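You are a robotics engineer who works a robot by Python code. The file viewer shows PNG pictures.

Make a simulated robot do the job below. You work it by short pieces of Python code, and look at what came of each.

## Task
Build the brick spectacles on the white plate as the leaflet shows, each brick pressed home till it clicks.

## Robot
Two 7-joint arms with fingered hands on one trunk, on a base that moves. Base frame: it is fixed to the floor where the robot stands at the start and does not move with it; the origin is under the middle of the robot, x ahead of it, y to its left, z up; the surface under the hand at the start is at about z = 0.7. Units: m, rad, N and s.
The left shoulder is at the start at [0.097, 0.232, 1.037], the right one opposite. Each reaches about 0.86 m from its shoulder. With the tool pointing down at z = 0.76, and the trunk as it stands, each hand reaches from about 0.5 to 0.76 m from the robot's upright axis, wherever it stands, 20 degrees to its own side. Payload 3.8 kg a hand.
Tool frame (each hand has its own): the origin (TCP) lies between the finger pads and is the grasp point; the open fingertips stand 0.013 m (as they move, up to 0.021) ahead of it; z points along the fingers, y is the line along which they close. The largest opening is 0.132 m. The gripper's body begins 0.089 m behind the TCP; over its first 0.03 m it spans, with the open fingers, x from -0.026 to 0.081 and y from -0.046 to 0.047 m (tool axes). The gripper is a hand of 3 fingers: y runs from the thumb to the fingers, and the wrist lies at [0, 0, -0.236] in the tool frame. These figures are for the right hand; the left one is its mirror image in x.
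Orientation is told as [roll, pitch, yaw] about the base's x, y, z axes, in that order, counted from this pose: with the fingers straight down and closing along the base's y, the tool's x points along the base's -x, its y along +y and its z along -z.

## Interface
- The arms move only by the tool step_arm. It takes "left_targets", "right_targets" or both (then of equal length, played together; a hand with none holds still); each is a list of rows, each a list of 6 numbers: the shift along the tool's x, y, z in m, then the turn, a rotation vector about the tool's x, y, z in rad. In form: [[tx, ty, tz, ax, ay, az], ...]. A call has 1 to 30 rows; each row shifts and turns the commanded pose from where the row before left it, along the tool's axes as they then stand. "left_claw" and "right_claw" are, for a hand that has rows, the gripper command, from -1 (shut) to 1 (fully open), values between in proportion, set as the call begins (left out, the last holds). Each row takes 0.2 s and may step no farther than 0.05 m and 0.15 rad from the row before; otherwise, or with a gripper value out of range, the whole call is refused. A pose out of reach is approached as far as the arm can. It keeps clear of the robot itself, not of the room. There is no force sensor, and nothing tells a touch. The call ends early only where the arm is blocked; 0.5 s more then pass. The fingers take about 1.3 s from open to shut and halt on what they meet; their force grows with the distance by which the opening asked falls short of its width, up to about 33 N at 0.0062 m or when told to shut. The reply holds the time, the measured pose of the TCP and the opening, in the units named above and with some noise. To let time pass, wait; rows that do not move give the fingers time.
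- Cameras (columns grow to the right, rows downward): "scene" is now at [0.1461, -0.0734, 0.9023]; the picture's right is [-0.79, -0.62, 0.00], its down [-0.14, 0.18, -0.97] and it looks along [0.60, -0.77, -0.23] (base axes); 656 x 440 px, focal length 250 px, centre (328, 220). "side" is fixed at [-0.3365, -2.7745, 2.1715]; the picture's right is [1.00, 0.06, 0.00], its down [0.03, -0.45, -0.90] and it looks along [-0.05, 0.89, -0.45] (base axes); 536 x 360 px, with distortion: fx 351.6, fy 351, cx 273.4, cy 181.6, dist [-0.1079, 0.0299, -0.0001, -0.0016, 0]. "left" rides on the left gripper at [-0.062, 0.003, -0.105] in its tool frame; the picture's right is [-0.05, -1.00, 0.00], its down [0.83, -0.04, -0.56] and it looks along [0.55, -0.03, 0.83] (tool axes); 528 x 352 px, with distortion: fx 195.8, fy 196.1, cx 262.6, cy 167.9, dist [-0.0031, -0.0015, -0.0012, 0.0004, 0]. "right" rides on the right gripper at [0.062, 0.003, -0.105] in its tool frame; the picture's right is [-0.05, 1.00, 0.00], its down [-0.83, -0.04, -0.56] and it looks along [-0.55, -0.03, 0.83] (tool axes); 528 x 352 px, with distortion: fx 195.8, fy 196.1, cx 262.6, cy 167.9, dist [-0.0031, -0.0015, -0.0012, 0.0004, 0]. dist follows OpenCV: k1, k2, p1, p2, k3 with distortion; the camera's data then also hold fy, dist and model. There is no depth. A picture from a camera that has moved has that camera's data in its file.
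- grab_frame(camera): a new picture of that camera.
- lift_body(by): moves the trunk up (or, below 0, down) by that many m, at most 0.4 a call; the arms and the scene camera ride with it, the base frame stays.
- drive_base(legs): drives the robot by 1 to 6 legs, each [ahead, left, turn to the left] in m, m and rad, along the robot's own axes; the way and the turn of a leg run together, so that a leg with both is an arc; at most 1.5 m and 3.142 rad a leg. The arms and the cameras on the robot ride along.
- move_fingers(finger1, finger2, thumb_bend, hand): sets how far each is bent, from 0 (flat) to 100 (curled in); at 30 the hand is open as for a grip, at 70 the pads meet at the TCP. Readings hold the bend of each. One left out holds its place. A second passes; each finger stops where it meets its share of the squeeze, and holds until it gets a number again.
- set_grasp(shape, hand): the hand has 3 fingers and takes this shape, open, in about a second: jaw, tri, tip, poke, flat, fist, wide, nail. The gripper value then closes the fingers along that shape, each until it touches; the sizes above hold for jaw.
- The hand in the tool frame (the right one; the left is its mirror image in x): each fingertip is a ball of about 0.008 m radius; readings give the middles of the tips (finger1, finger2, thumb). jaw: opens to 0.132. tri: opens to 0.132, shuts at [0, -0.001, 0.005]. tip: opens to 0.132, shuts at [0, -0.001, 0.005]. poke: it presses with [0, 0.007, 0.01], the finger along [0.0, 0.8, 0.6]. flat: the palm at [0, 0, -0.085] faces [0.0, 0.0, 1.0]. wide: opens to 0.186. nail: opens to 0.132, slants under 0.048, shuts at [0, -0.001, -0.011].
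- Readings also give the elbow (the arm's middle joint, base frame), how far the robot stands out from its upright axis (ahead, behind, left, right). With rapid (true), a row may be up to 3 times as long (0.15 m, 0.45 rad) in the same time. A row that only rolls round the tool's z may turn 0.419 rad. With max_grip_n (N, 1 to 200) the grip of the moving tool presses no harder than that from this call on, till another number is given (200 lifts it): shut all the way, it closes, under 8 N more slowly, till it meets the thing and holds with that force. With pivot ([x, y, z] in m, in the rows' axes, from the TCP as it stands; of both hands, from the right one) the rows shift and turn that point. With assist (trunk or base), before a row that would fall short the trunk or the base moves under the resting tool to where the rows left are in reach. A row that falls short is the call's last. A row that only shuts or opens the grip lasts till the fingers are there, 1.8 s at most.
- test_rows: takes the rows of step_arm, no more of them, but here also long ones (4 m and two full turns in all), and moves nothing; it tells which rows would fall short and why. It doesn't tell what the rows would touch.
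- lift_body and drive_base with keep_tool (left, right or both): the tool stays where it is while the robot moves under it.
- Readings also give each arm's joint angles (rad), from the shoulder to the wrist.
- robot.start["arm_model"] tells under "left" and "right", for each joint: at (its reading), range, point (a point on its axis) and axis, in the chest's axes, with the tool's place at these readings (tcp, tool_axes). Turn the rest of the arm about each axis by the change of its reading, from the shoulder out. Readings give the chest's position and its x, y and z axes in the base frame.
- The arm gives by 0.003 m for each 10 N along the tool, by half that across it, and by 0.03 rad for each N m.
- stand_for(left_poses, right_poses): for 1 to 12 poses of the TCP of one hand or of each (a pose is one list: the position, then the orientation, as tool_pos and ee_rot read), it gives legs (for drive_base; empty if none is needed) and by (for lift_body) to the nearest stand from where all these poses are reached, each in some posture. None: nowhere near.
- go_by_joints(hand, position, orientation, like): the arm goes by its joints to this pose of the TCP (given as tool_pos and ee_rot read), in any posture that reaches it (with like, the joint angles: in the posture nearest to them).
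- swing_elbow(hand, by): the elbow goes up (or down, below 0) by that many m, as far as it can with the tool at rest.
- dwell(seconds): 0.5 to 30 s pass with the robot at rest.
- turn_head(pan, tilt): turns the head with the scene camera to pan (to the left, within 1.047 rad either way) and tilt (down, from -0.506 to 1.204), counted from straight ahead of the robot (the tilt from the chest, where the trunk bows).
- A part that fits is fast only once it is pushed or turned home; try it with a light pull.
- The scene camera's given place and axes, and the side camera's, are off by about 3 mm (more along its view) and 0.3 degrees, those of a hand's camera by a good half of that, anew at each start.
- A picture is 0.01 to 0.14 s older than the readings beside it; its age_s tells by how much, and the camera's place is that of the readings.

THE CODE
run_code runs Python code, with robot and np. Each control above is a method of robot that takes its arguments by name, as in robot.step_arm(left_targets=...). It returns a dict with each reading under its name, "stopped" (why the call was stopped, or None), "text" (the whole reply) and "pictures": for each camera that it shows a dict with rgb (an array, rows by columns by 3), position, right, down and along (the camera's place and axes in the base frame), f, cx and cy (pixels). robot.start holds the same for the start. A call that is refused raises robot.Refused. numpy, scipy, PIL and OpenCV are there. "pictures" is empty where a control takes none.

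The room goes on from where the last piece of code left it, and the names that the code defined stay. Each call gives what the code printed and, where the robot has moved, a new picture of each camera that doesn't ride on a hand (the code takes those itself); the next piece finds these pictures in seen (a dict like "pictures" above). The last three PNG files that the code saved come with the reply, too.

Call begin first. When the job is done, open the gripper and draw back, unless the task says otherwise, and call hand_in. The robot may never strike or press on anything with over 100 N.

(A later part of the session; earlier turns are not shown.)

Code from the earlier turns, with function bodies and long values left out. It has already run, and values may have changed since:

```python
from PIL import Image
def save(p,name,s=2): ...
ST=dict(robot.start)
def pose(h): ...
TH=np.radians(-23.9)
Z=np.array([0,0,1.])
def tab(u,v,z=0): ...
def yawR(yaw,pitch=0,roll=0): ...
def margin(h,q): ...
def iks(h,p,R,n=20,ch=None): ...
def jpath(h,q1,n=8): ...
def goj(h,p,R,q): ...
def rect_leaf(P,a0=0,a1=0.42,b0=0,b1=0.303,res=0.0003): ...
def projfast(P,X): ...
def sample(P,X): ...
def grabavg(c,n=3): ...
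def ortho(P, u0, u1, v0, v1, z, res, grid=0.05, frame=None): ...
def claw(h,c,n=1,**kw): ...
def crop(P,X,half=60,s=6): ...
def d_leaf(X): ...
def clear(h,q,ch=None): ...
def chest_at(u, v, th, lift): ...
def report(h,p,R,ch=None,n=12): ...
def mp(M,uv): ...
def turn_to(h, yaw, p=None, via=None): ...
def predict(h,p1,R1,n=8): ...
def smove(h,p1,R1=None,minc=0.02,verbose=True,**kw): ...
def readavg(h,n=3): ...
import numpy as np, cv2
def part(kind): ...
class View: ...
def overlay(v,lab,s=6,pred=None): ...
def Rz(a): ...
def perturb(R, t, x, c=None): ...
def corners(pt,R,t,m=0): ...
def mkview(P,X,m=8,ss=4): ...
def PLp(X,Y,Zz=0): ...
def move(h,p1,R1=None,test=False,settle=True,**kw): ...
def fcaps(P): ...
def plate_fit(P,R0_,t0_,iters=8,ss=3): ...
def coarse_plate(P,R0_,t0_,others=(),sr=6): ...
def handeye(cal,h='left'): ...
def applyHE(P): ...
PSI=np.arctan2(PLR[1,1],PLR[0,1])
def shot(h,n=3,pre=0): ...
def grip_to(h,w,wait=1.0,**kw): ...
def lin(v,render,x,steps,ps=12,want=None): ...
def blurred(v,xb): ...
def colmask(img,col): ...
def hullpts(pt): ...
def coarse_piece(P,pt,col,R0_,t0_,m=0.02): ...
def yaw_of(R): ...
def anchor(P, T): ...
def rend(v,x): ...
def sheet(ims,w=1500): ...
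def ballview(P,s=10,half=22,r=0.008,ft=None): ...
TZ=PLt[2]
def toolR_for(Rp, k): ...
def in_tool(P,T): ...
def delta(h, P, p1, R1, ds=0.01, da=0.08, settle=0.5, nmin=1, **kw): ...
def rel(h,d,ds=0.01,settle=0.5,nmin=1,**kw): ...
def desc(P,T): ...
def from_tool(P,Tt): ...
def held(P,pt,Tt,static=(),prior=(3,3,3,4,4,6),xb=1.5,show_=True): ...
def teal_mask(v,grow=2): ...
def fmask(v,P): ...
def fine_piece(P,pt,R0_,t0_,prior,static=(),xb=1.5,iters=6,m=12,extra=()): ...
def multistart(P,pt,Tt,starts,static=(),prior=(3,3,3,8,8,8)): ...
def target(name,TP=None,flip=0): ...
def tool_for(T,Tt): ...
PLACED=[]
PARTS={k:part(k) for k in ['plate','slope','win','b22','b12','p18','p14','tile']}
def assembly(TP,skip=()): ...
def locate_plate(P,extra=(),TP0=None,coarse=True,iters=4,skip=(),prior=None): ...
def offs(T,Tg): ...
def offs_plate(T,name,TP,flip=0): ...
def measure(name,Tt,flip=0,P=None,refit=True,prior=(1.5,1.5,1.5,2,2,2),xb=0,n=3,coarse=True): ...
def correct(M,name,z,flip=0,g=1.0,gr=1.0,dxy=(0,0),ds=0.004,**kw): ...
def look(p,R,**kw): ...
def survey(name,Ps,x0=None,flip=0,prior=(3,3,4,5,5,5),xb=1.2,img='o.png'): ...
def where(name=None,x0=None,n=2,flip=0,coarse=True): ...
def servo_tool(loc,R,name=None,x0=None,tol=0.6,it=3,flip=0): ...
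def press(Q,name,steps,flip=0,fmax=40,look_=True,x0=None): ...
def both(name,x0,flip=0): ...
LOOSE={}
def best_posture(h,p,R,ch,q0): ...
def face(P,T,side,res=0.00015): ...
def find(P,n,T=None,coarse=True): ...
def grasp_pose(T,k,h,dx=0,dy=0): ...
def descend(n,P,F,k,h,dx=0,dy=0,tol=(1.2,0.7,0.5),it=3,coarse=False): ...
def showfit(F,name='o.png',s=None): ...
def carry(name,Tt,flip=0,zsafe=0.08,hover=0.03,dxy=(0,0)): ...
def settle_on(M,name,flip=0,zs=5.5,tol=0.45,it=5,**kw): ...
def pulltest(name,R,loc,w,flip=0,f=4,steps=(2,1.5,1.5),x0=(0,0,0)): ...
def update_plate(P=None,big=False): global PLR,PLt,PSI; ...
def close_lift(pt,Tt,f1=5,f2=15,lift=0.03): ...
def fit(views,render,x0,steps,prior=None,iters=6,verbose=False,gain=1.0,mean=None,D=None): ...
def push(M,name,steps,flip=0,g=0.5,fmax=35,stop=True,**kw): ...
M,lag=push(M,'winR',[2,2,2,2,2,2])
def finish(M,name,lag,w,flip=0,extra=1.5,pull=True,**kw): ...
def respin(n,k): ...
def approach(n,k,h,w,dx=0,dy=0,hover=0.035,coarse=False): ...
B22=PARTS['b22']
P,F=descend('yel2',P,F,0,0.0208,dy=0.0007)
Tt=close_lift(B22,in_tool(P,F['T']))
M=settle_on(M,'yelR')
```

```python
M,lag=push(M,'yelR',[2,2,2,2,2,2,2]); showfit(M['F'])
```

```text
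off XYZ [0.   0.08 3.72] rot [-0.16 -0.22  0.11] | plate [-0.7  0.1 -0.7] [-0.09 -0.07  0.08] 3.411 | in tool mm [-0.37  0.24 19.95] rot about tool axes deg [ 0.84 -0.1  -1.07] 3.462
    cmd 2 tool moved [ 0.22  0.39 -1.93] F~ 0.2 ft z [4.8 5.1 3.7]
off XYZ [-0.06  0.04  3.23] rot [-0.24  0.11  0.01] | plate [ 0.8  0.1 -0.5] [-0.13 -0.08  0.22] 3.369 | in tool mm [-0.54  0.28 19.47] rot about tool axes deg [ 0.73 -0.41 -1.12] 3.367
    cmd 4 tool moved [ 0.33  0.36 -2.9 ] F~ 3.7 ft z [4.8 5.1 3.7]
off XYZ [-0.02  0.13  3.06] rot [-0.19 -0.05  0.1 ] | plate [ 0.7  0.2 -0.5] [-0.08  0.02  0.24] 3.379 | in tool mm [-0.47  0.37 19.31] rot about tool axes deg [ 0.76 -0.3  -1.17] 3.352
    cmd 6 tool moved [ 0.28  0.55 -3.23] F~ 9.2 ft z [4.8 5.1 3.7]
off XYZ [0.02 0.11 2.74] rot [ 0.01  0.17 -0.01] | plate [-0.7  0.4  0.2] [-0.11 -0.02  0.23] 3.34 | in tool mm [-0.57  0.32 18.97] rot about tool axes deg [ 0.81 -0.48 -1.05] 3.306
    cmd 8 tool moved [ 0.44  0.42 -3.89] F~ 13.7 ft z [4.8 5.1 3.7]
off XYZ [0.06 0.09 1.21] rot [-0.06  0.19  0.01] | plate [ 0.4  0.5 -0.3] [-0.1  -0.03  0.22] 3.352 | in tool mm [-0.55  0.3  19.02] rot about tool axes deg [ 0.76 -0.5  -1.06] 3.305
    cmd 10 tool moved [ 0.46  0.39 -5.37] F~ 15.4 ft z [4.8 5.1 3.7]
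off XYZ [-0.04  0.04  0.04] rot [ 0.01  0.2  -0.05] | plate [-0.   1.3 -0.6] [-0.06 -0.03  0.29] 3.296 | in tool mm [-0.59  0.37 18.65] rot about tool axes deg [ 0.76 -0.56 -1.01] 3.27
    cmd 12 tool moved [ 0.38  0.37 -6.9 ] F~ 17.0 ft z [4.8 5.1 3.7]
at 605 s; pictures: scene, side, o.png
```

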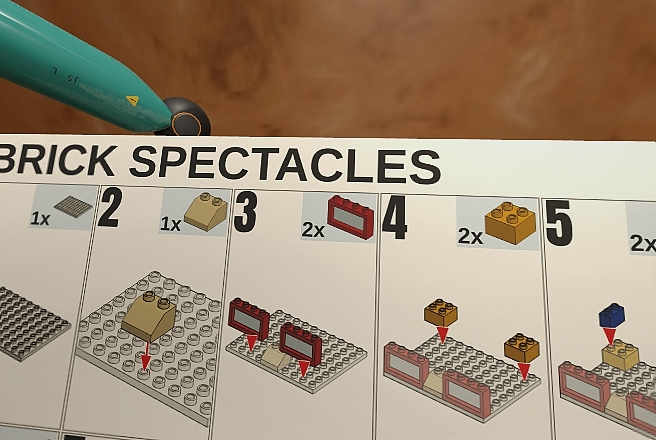

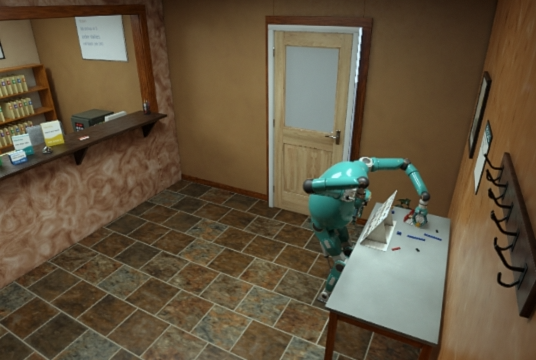

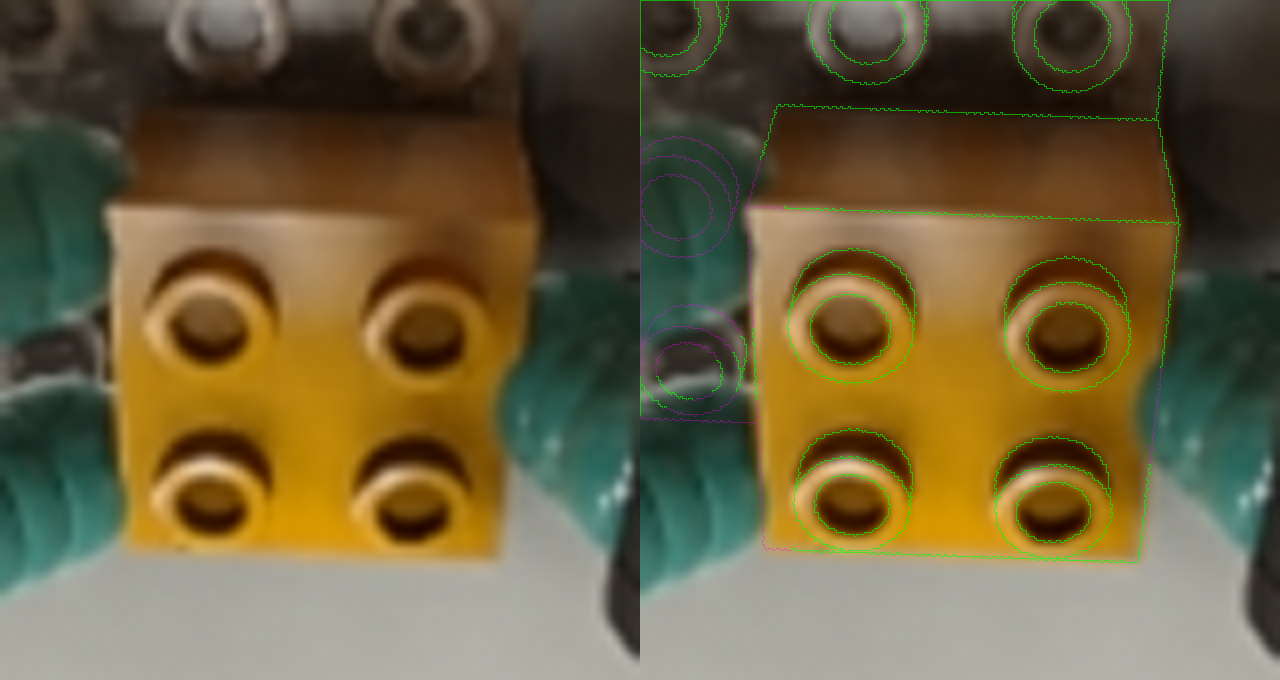

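```python
ok,M=finish(M,'yelR',lag,0.048)
assert ok; PLACED.append('yelR')
smove('left',PLp(0.01,0.0,0.10),yawR(PSI+np.pi/2),ds=0.015); grip_to('left',0.1); FP=update_plate()
smove('left',tab(0.25,-0.06,0.82),yawR(TH+np.pi/2),ds=0.02)
P=look(tab(0.15,-0.06,0.80),yawR(TH+np.pi/2)); save(P,'left.png'); print(clear('left',ST['left_joint angles']),ST['left_joint angles'])
ortho(P,0.06,0.22,-0.2,0.02,TZ+0.0192,0.0003,0.02).save('map.png')
```

```text
off XYZ [ 0.12  0.08 -0.05] rot [ 0.09  0.03 -0.06] | plate [ 1.5  0.5 -0.5] [-0.09 -0.02  0.19] 3.355 | in tool mm [-0.44  0.13 20.07] rot about tool axes deg [ 1.04 -0.4  -1.03] 3.391
    pull 2 plate tilt 0.09
off XYZ [ 0.16  0.04 -0.06] rot [ 0.   -0.02 -0.03] | plate [-1.4  0.5  0. ] [-0.1  -0.23  0.13] 3.329 | in tool mm [-0.31  0.18 20.4 ] rot about tool axes deg [ 0.94 -0.09 -0.93] 3.411
    pull 3.5 plate tilt 0.25
off XYZ [ 0.2   0.04 -0.14] rot [-0.09 -0.07 -0.02] | plate [-1.2  0.3  1.3] [-0.08 -0.63  0.1 ] 3.287 | in tool mm [-0.13  0.19 20.48] rot about tool axes deg [ 0.87  0.36 -0.91] 3.365
    pull 5.0 plate tilt 0.63
FAST
left at [ 0.3348 -0.1669  0.8004] err mm [-0.9 -0.9  0.2] rad 0.005 q [ 1.84  1.36 -1.72  1.77 -1.47  1.14  0.49] clr 0.099
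plate moved [-0.7 -0.5 -0. ] [-0.09 -0.2  -0.11] cost 3.431
left at [ 0.2515 -0.0588  0.8194] err mm [ 1.8  0.5 -0.6] rad 0.009 q [ 1.78  1.76 -1.72  1.97 -1.48  1.12  0.56] clr 0.141
{'upper': 0.237, 'fore': 0.138, 'hand': 0.125, 'cam': 0.215, 'fing': 0.147} [1.651, 1.993, -1.754, 2.293, -1.642, 1.005, 0.668]
at 632 s; pictures: scene, side, left.png, map.png
```

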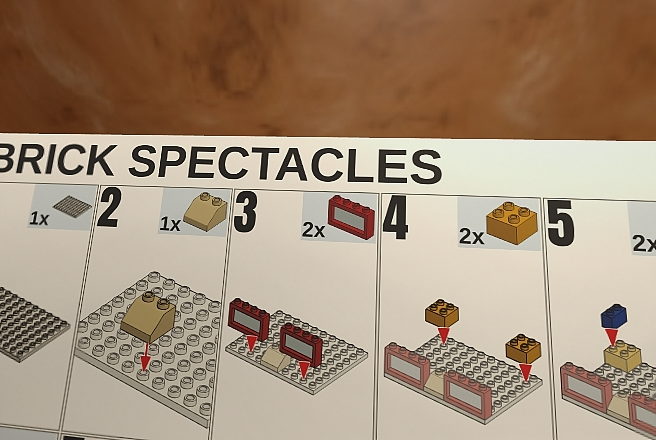

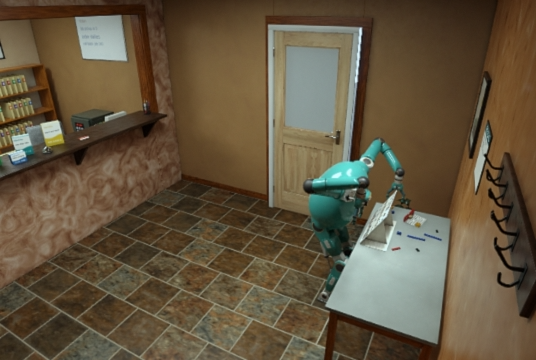

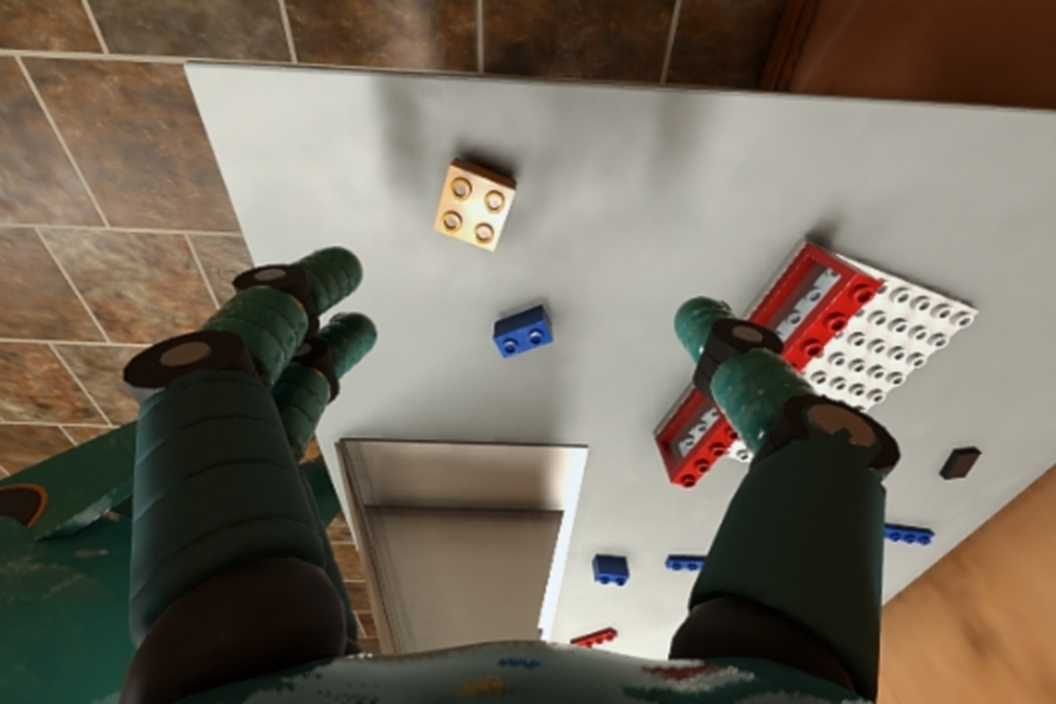

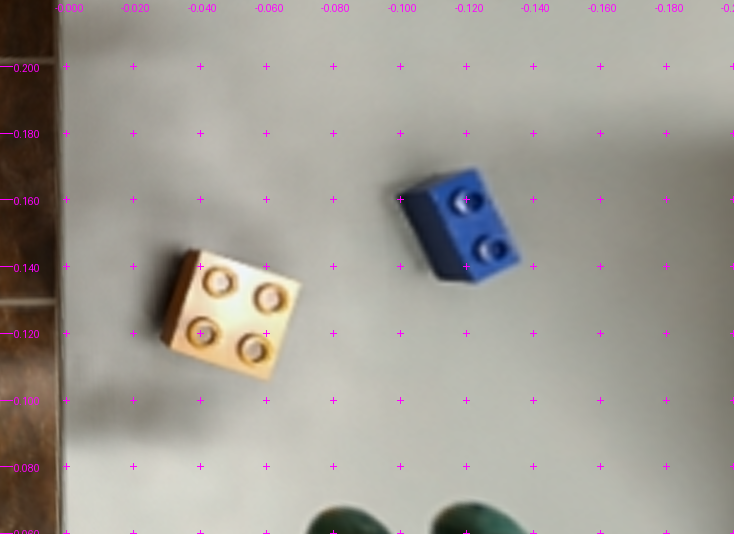

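```python
LOOSE['yel1']=('b22','yellow',(Rz(TH+np.radians(-108)),tab(0.1258,-0.0505,TZ))); LOOSE['blu1']=('b12','blue',(Rz(TH+np.radians(26)),tab(0.152,-0.1225,TZ)))
F=find(P,'yel1',coarse=False); F=find(P,'blu1',coarse=False)
P,F=approach('yel1',0,0.0208,0.05)
P,F=descend('yel1',P,F,0,0.021,dy=0.0007); print(P['tp'][2]-TZ)
```

```text
yel1 iou err 0 at [ 0.1252 -0.0509  0.6983] -108.1 moved mm [-0.7 -0.1 -1.9] cost 3.283 | in tool mm [-10.21  24.49 101.81] rot about tool axes deg [ 0.04  0.03 17.97]
blu1 iou err 0 at [ 0.1525 -0.1236  0.6987] 26.3 moved mm [ 0.1 -1.2 -1.6] cost 3.017 | in tool mm [ 62.38  -3.05 101.37] rot about tool axes deg [  0.13   0.22 -26.45]
left at [ 0.1251 -0.0536  0.7545] err mm [-1.3 -2.4  0.4] rad 0.006 q [ 1.64  1.96 -1.94  2.29 -1.8   0.86  0.41] clr 0.132
yel1 iou err 0 at [ 0.1253 -0.0511  0.7   ] -108.1 moved mm [-0.  -0.2  1.7] cost 3.149 | in tool mm [-2.45  0.58 54.56] rot about tool axes deg [ 0.01  0.08 -0.37]
yel1 iou err 0 at [ 0.1253 -0.0512  0.7   ] -108.2 moved mm [-0.1 -0.1 -0.1] cost 3.13 | in tool mm [-2.37  0.59 54.63] rot about tool axes deg [-0.01  0.19 -0.33]
yel1 iou err 0 at [ 0.1249 -0.051   0.6996] -108.0 moved mm [-0.3  0.4 -0.4] cost 3.051 | in tool mm [ 0.83 -0.21 20.51] rot about tool axes deg [-0.12  0.29  0.14]
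left over [ 0.8   0.45 -0.49]
0.019852283820421368
at 644 s; pictures: scene, side, o1.png, o.png
```

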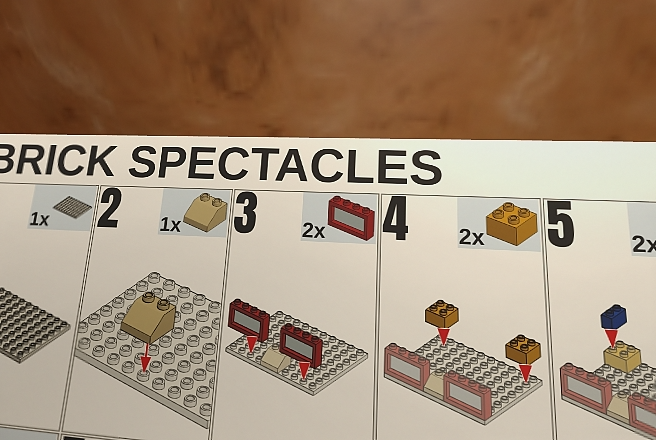

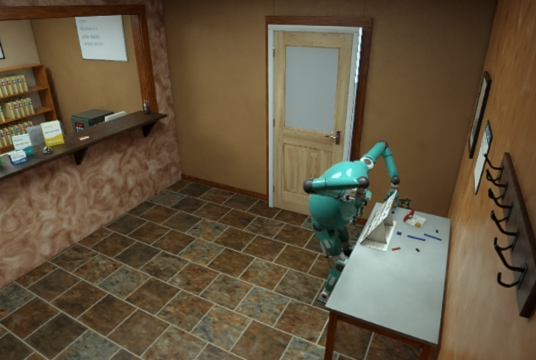

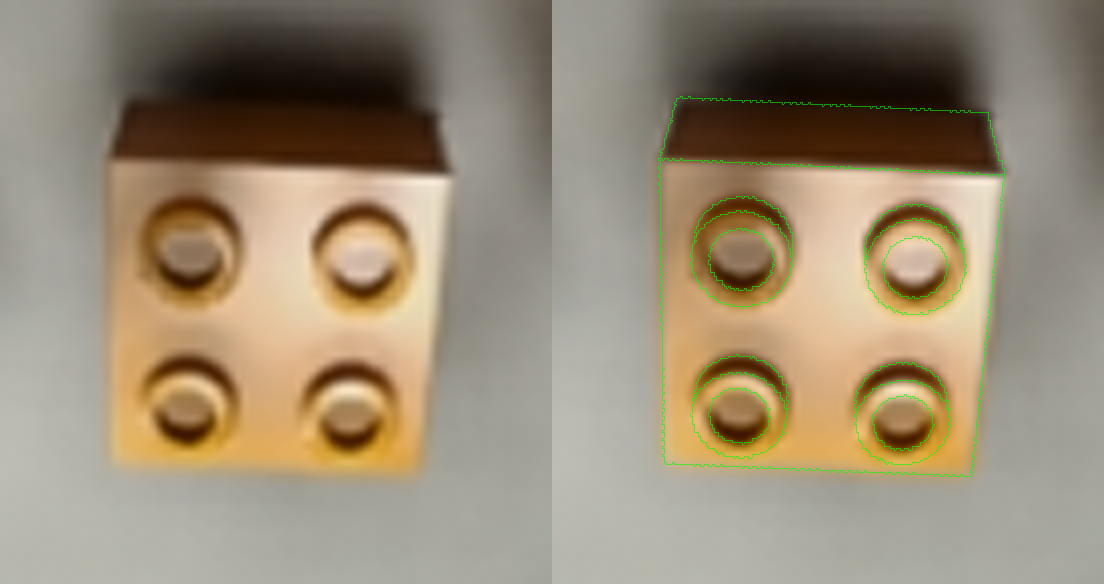

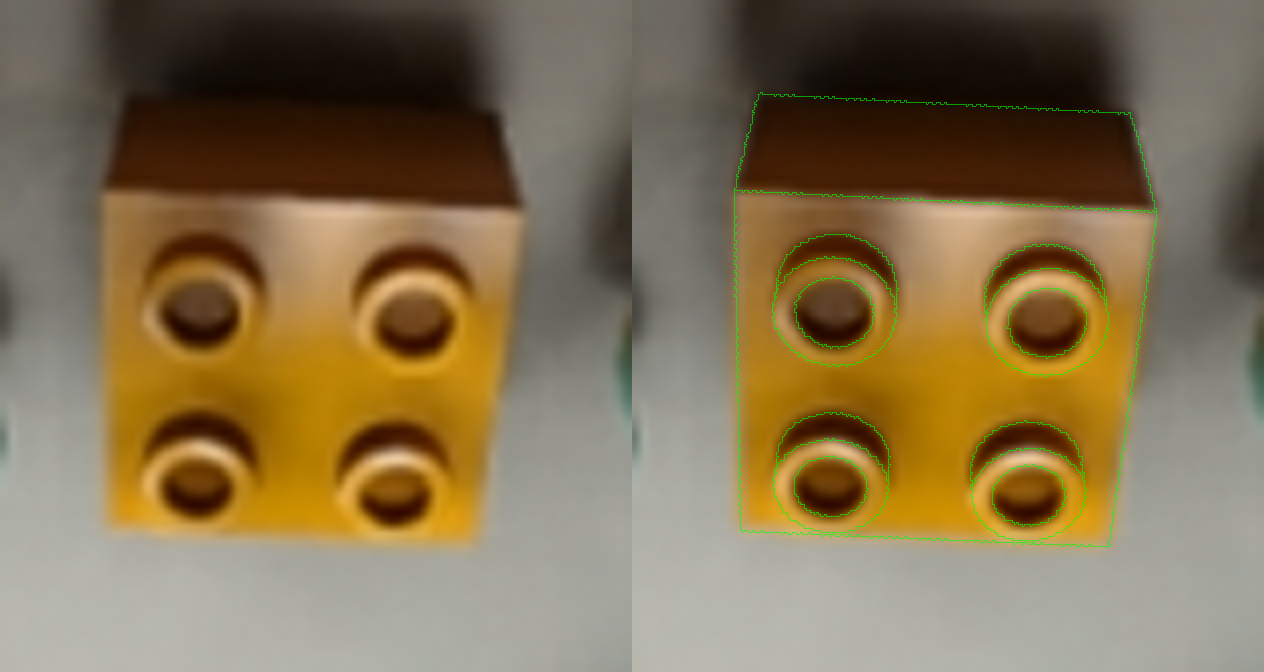

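```python
Tt=close_lift(B22,in_tool(P,F['T']))
assert abs(Tt[1][2]-0.0205)<0.002
carry('yelL',Tt,hover=0.014,zsafe=0.085)
M=measure('yelL',Tt); save(M['P'],'left.png')
M=settle_on(M,'yelL'); showfit(M['F']); Image.fromarray(overlay(M['FP']['v'],M['FP']['lab'],6)[1]).save('p.png')
```

```text
w 0.0277
in tool mm [ 0.42 -0.3  19.53] rot about tool axes deg [0.33 0.03 0.16] sd [0.15 0.09 0.15 0.25 0.21 0.12] cost 3.109
0.027633333333333333 [-0.0121  0.0215  0.0048  0.0117  0.0212  0.0048  0.0003 -0.0225  0.0042]
in tool mm [ 0.85 -0.46 20.12] rot about tool axes deg [0.5  0.14 0.05] sd [0.05 0.06 0.1  0.18 0.12 0.1 ] cost 3.171
left at [ 0.4015 -0.1059  0.8068] err mm [0.1 0.5 1.5] rad 0.006 q [ 1.79  1.27 -1.68  1.36 -1.34  1.19  0.14] clr 0.129
left at [ 0.4019 -0.1063  0.7396] err mm [ 0.3  0.  -1.1] rad 0.006 q [ 1.71  1.2  -1.73  1.29 -1.36  1.07  0.15] clr 0.13
off XYZ [-1.58 -1.23 13.49] rot [-0.19  0.25  0.31] | plate [ 0.8  1.2 -1.2] [ 0.06 -0.16  0.02] 3.473 | in tool mm [ 0.64 -0.68 20.09] rot about tool axes deg [0.75 0.14 0.09] 3.382
off XYZ [0.38 0.29 5.57] rot [0.3  0.5  0.01] | plate [ 0.  -0.2 -0.1] [ 0.05 -0.23  0.01] 3.39 | in tool mm [ 0.51 -0.78 19.99] rot about tool axes deg [ 0.98 -0.04  0.05] 3.245
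at 664 s; pictures: scene, side, left.png, o.png, p.png
```

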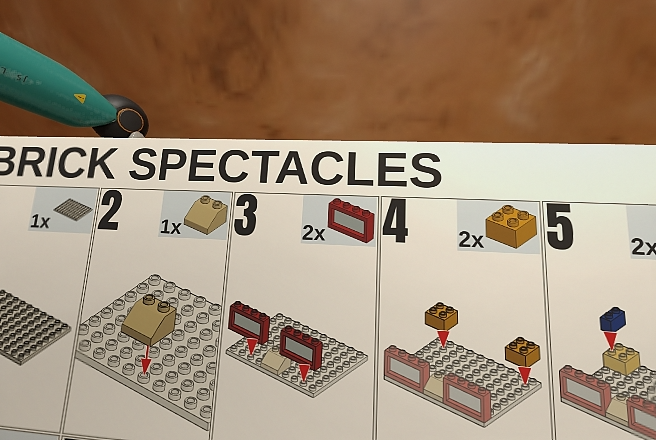

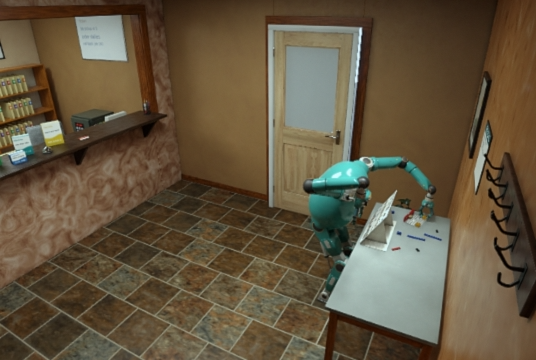

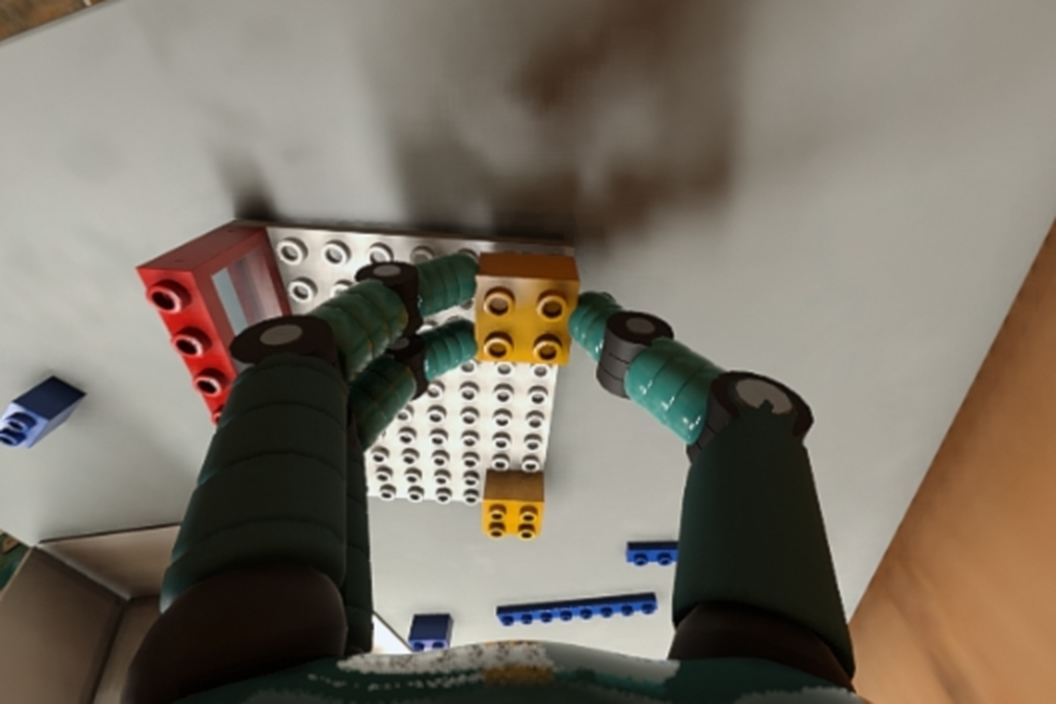

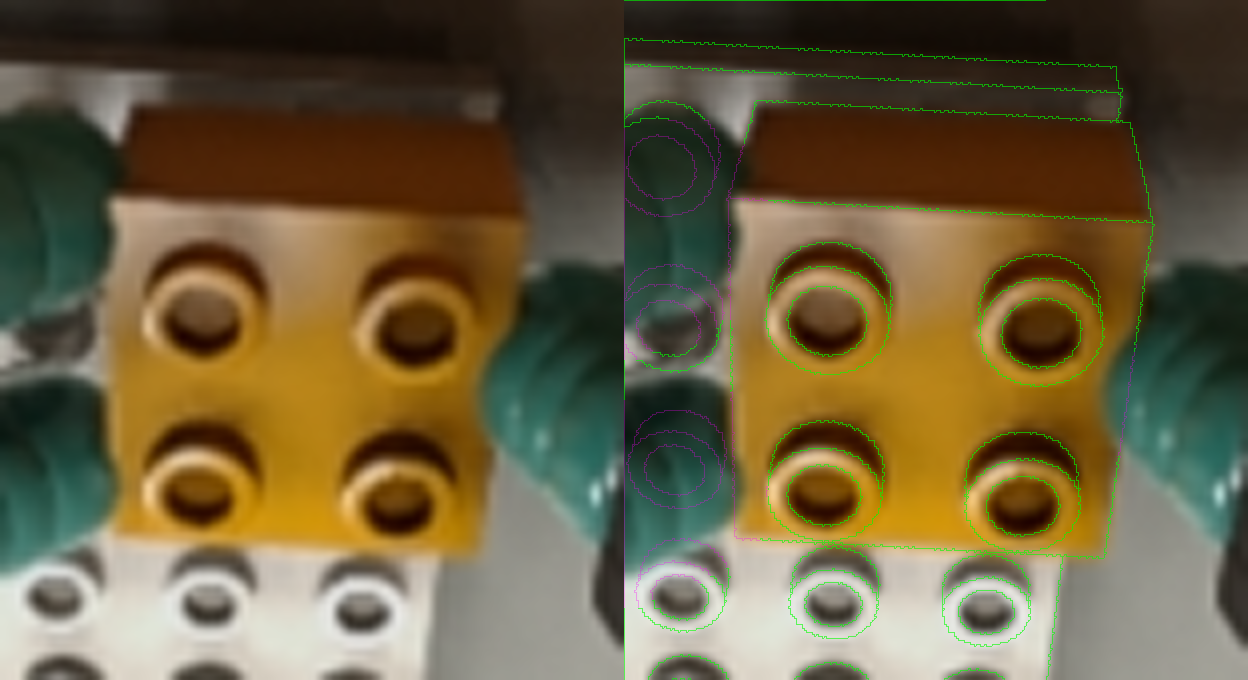

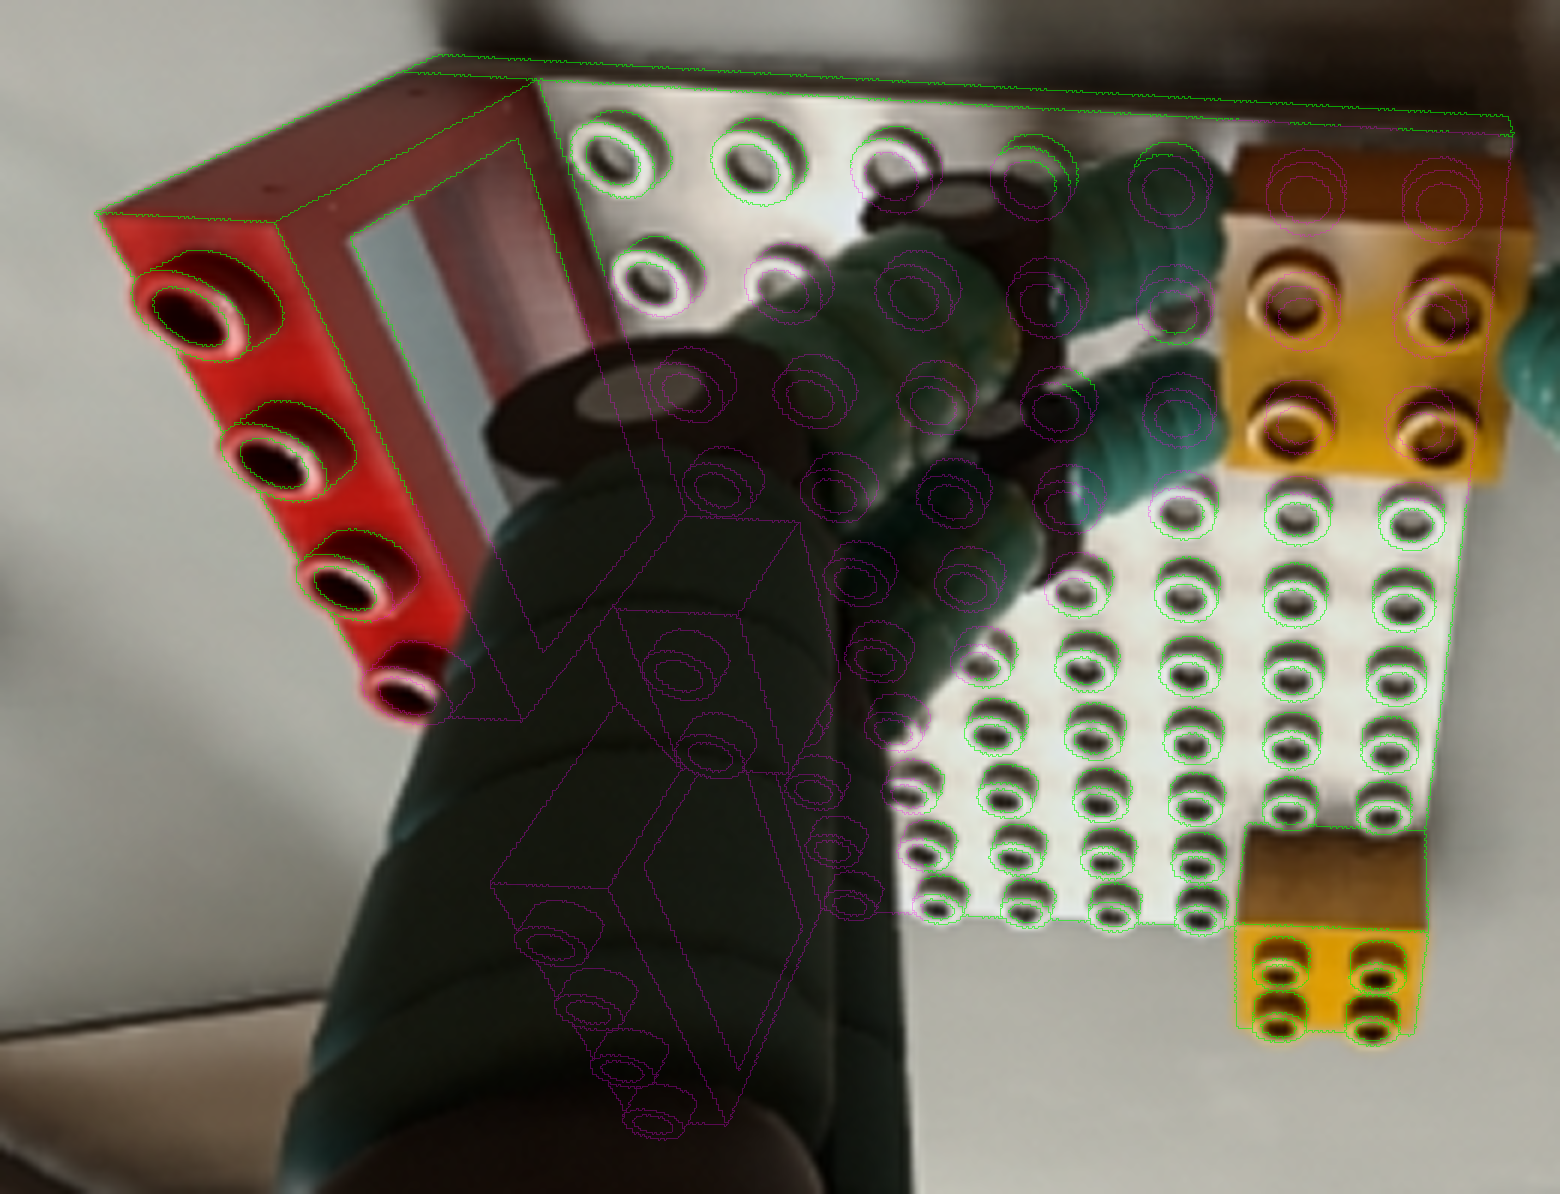

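```python
M,lag=push(M,'yelL',[2,2,2,2,2,2,2])
if M['d'][2]<0.45:
    ok,M=finish(M,'yelL',lag,0.048)
    if ok: PLACED.append('yelL')
print(PLACED)
```

```text
off XYZ [-0.32  0.16  4.19] rot [ 0.3   0.66 -0.06] | plate [ 0.7  1.4 -0.1] [ 0.06 -0.23  0.03] 3.468 | in tool mm [ 0.4  -0.81 19.92] rot about tool axes deg [ 0.99 -0.2   0.11] 3.252
    cmd 2 tool moved [-0.59 -0.17 -1.45] F~ 1.8 ft z [4.8 4.8 4.2]
off XYZ [-0.35  0.34  3.46] rot [0.37 0.51 0.01] | plate [-0.1  0.7 -0.4] [ 0.01 -0.23  0.12] 3.408 | in tool mm [ 0.39 -0.79 19.55] rot about tool axes deg [ 1.01 -0.05 -0.05] 3.177
    cmd 4 tool moved [-0.61  0.01 -2.55] F~ 4.8 ft z [4.8 4.8 4.2]
off XYZ [-0.25  0.3   3.16] rot [0.4  1.26 0.02] | plate [-0.2  0.6 -0.4] [ 0.06 -0.22  0.07] 3.472 | in tool mm [ 0.12 -0.78 19.42] rot about tool axes deg [ 0.97 -0.69 -0.02] 3.218
    cmd 6 tool moved [-0.21 -0.04 -2.99] F~ 10.0 ft z [4.8 4.8 4.2]
off XYZ [-0.29  0.35  2.97] rot [ 0.37  0.85 -0.06] | plate [ 0.5  0.4 -0.7] [ 0.04 -0.25  0.22] 3.45 | in tool mm [ 0.25 -0.74 18.99] rot about tool axes deg [ 0.87 -0.32  0.08] 3.156
    cmd 8 tool moved [-0.39  0.01 -3.61] F~ 14.6 ft z [4.8 4.8 4.2]
off XYZ [-0.44  0.26  1.61] rot [-0.02  1.86 -0.02] | plate [ 0.6 -0.4 -0.4] [ 0.02 -0.23  0.06] 3.407 | in tool mm [-0.13 -0.69 18.75] rot about tool axes deg [ 0.52 -1.28  0.09] 3.064
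    cmd 10 tool moved [-0.14 -0.01 -5.21] F~ 16.0 ft z [4.8 4.8 4.2]
off XYZ [-0.66  0.22  0.77] rot [-0.18  1.51 -0.1 ] | plate [0.4 0.3 0.8] [ 0.08 -0.22  0.05] 3.407 | in tool mm [-0.2  -0.51 18.37] rot about tool axes deg [ 0.41 -0.95  0.17] 3.08
    cmd 12 tool moved [-0.31  0.15 -6.43] F~ 18.6 ft z [4.8 4.8 4.2]
off XYZ [-0.56  0.23  0.4 ] rot [ 0.09  0.93 -0.04] | plate [-0.6  1.4 -0.1] [ 0.02 -0.22  0.02] 3.464 | in tool mm [-0.02 -0.56 18.1 ] rot about tool axes deg [ 0.52 -0.36  0.15] 3.136
    cmd 14 tool moved [-0.39  0.04 -7.07] F~ 23.1 ft z [4.8 4.8 4.2]
off XYZ [-0.38  0.27  0.25] rot [ 0.25  0.79 -0.03] | plate [2.2 0.2 0.1] [ 0.01  0.09 -0.01] 3.487 | in tool mm [ 0.15 -1.23 19.97] rot about tool axes deg [ 0.9  -0.71 -0.  ] 3.218
    pull 2 plate tilt 0.09
off XYZ [-0.27  0.3   0.13] rot [0.3  0.63 0.01] | plate [0.8 0.9 0.9] [ 0.02  0.38 -0.19] 3.412 | in tool mm [ 0.21 -1.28 20.14] rot about tool axes deg [ 0.96 -0.84  0.14] 3.133
    pull 3.5 plate tilt 0.38
off XYZ [-0.29  0.31  0.17] rot [0.34 0.67 0.05] | plate [1.8 0.3 0.9] [ 0.    0.77 -0.11] 3.408 | in tool mm [ 0.1  -1.28 20.17] rot about tool axes deg [ 0.97 -1.27  0.02] 3.115
    pull 5.0 plate tilt 0.77
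FAST
['slope', 'winL', 'winR', 'yelR', 'yelL']
at 696 s; pictures: scene, side
```

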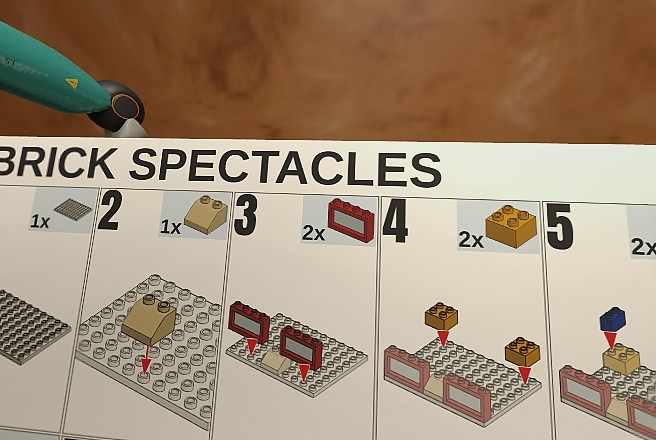

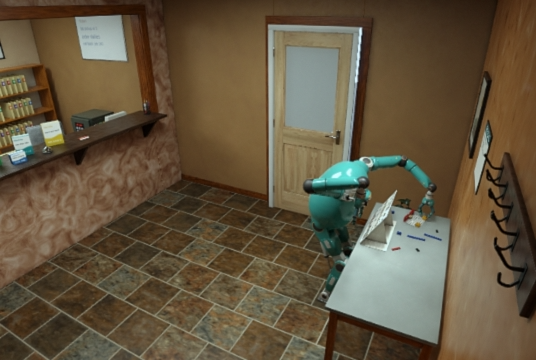

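```python
smove('left',PLp(0.0,0.0,0.10),yawR(PSI+np.pi/2),ds=0.015); grip_to('left',0.1); FP=update_plate()
B12=PARTS['b12']; respin('blu1',2)
smove('left',tab(0.2,-0.1,0.80),yawR(TH+0.6),ds=0.02); grip_to('left',0.034)
P,F=approach('blu1',0,0.021,0.034)
P,F=descend('blu1',P,F,0,0.021,dy=0.0007); print(P['tp'][2]-TZ)
```

```text
left at [ 0.3386 -0.1549  0.7997] err mm [ 1.  -0.  -0.5] rad 0.005 q [ 1.85  1.37 -1.75  1.73 -1.45  1.13  0.44] clr 0.11
plate moved [ 2.6  1.1 -1. ] [-0.13 -0.26 -0.28] cost 3.478
left at [ 0.2019 -0.098   0.8013] err mm [2.6 1.1 1.3] rad 0.004 q [ 1.75  1.8  -1.76  2.2  -1.62  1.06 -0.19] clr 0.079
left at [ 0.1529 -0.1236  0.7521] err mm [ 0.3 -0.1 -2.6] rad 0.008 q [ 1.66  1.75 -1.88  2.34 -1.89  0.94 -0.08] clr 0.044
blu1 iou err 0 at [ 0.1529 -0.1235  0.6987] -153.6 moved mm [ 0.3 -0.1  0.1] cost 2.985 | in tool mm [ 0.27 -0.04 53.46] rot about tool axes deg [ 0.09  0.24 -0.24]
blu1 iou err 0 at [ 0.1529 -0.1235  0.6988] -153.7 moved mm [0. 0. 0.] cost 2.972 | in tool mm [ 0.25 -0.03 53.45] rot about tool axes deg [ 0.07  0.21 -0.19]
blu1 iou err 0 at [ 0.1535 -0.1231  0.6998] -153.7 moved mm [0.7 0.2 1.1] cost 2.851 | in tool mm [-0.54 -2.07 22.87] rot about tool axes deg [ 0.24 -0.39 -0.2 ]
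blu1 iou err 0 at [ 0.1539 -0.1236  0.6983] -154.0 moved mm [ 0.1 -0.7 -1.5] cost 2.82 | in tool mm [-0.27  0.1  20.68] rot about tool axes deg [-0.2  -0.39  0.44]
blu1 iou err 0 at [ 0.1534 -0.1238  0.6985] -154.0 moved mm [-0.5  0.   0.2] cost 2.725 | in tool mm [-0.35 -0.77 20.93] rot about tool axes deg [ 0.04 -0.54 -0.01]
left over [-0.35 -0.07 -0.07]
0.019252283820421656
at 723 s; pictures: scene, side, o1.png, o.png
```

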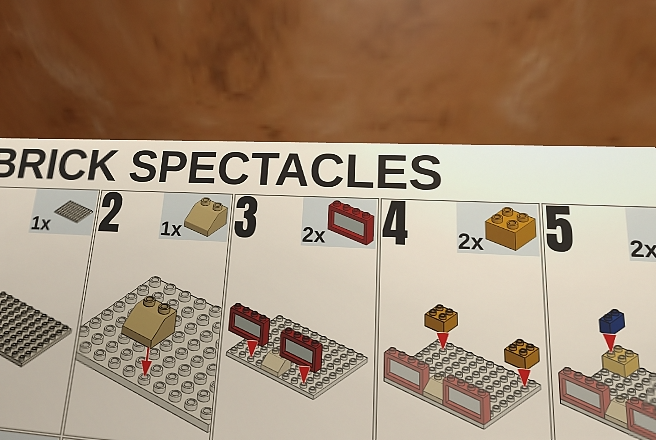

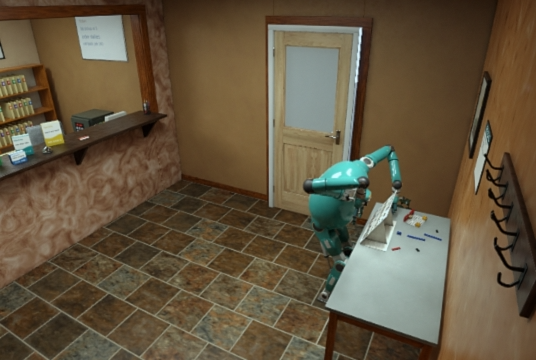

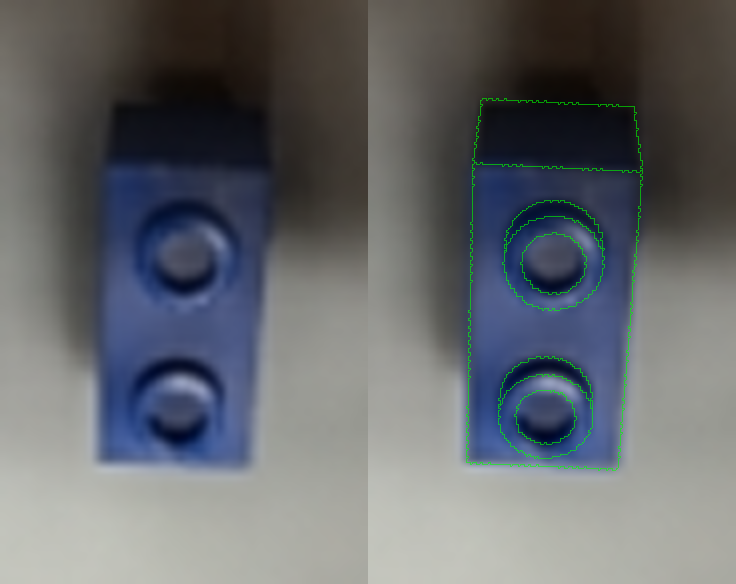

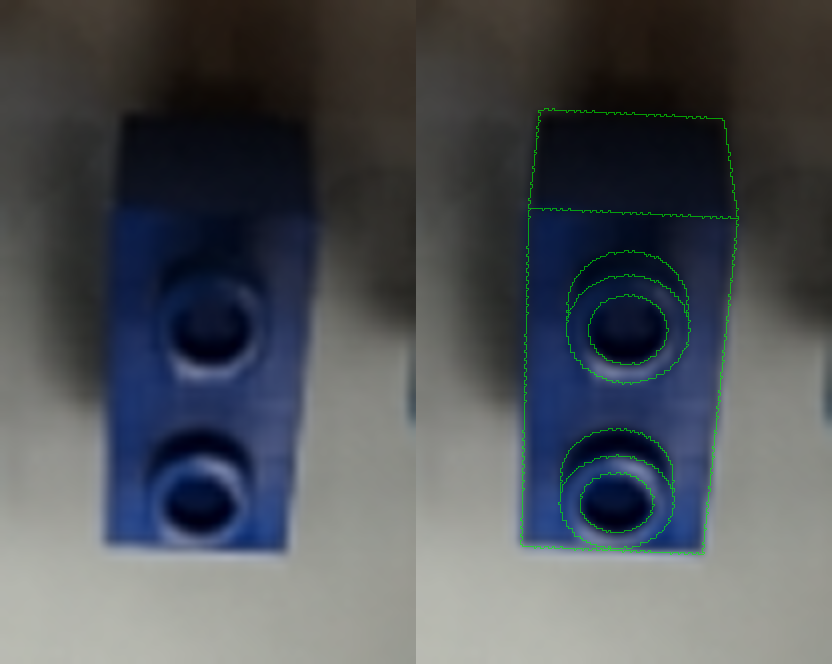

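```python
Tt=close_lift(B12,in_tool(P,F['T']))
assert abs(Tt[1][2]-0.0205)<0.002
carry('bluL',Tt,hover=0.014,zsafe=0.085)
M=measure('bluL',Tt); save(M['P'],'left.png')
M=settle_on(M,'bluL'); showfit(M['F'])
```

```text
w 0.0113
in tool mm [-0.19 -0.84 20.1 ] rot about tool axes deg [ 0.91 -0.22  2.89] sd [0.29 0.18 0.37 0.5  0.26 0.12] cost 2.828
0.011500000000000002 [-0.0123  0.0121  0.0052  0.0121  0.0133  0.0048  0.0004 -0.014   0.0038]
in tool mm [ 0.47 -0.92 20.76] rot about tool axes deg [1.14 0.57 2.56] sd [0.07 0.06 0.14 0.18 0.15 0.11] cost 3.097
left at [ 0.4041 -0.1011  0.8054] err mm [ 0.8  2.  -0.6] rad 0.004 q [ 1.84  1.26 -1.76  1.31 -1.26  1.17  1.7 ] clr 0.144
left at [ 0.4044 -0.1025  0.7606] err mm [0.5 0.6 0. ] rad 0.011 q [ 1.76  1.21 -1.77  1.28 -1.29  1.09  1.72] clr 0.146
off XYZ [-0.68  1.05 14.27] rot [-1.44  0.36 -0.01] | plate [-0.8 -1.  -0.8] [0.31 0.06 0.06] 3.321 | in tool mm [ 0.12 -1.43 21.11] rot about tool axes deg [ 1.09 -0.73  2.89] 2.954
off XYZ [-0.63  0.04  6.23] rot [-0.88 -0.19  0.07] | plate [-0.5 -0.5 -0.3] [ 0.3  -0.05  0.04] 3.35 | in tool mm [-0.13 -1.39 20.81] rot about tool axes deg [ 1.09 -0.96  2.83] 2.956
off XYZ [ 0.53 -0.16  5.08] rot [-0.36  0.04  0.05] | plate [0.3 0.  0.9] [ 0.25 -0.14  0.05] 3.323 | in tool mm [-0.05 -1.42 20.91] rot about tool axes deg [ 1.15 -0.89  2.84] 2.912
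off XYZ [0.48 0.08 5.17] rot [0.09 0.23 0.05] | plate [0.2 0.1 0.7] [ 0.32 -0.01  0.07] 3.321 | in tool mm [-0.11 -1.4  20.83] rot about tool axes deg [ 1.15 -0.87  2.83] 2.9
off XYZ [-0.34  0.1   5.7 ] rot [0.02 0.1  0.07] | plate [-0.1  0.2 -0.3] [ 0.31 -0.03  0.05] 3.362 | in tool mm [-0.18 -1.35 20.76] rot about tool axes deg [ 1.01 -0.96  2.82] 2.941
at 754 s; pictures: scene, side, left.png, o.png
```

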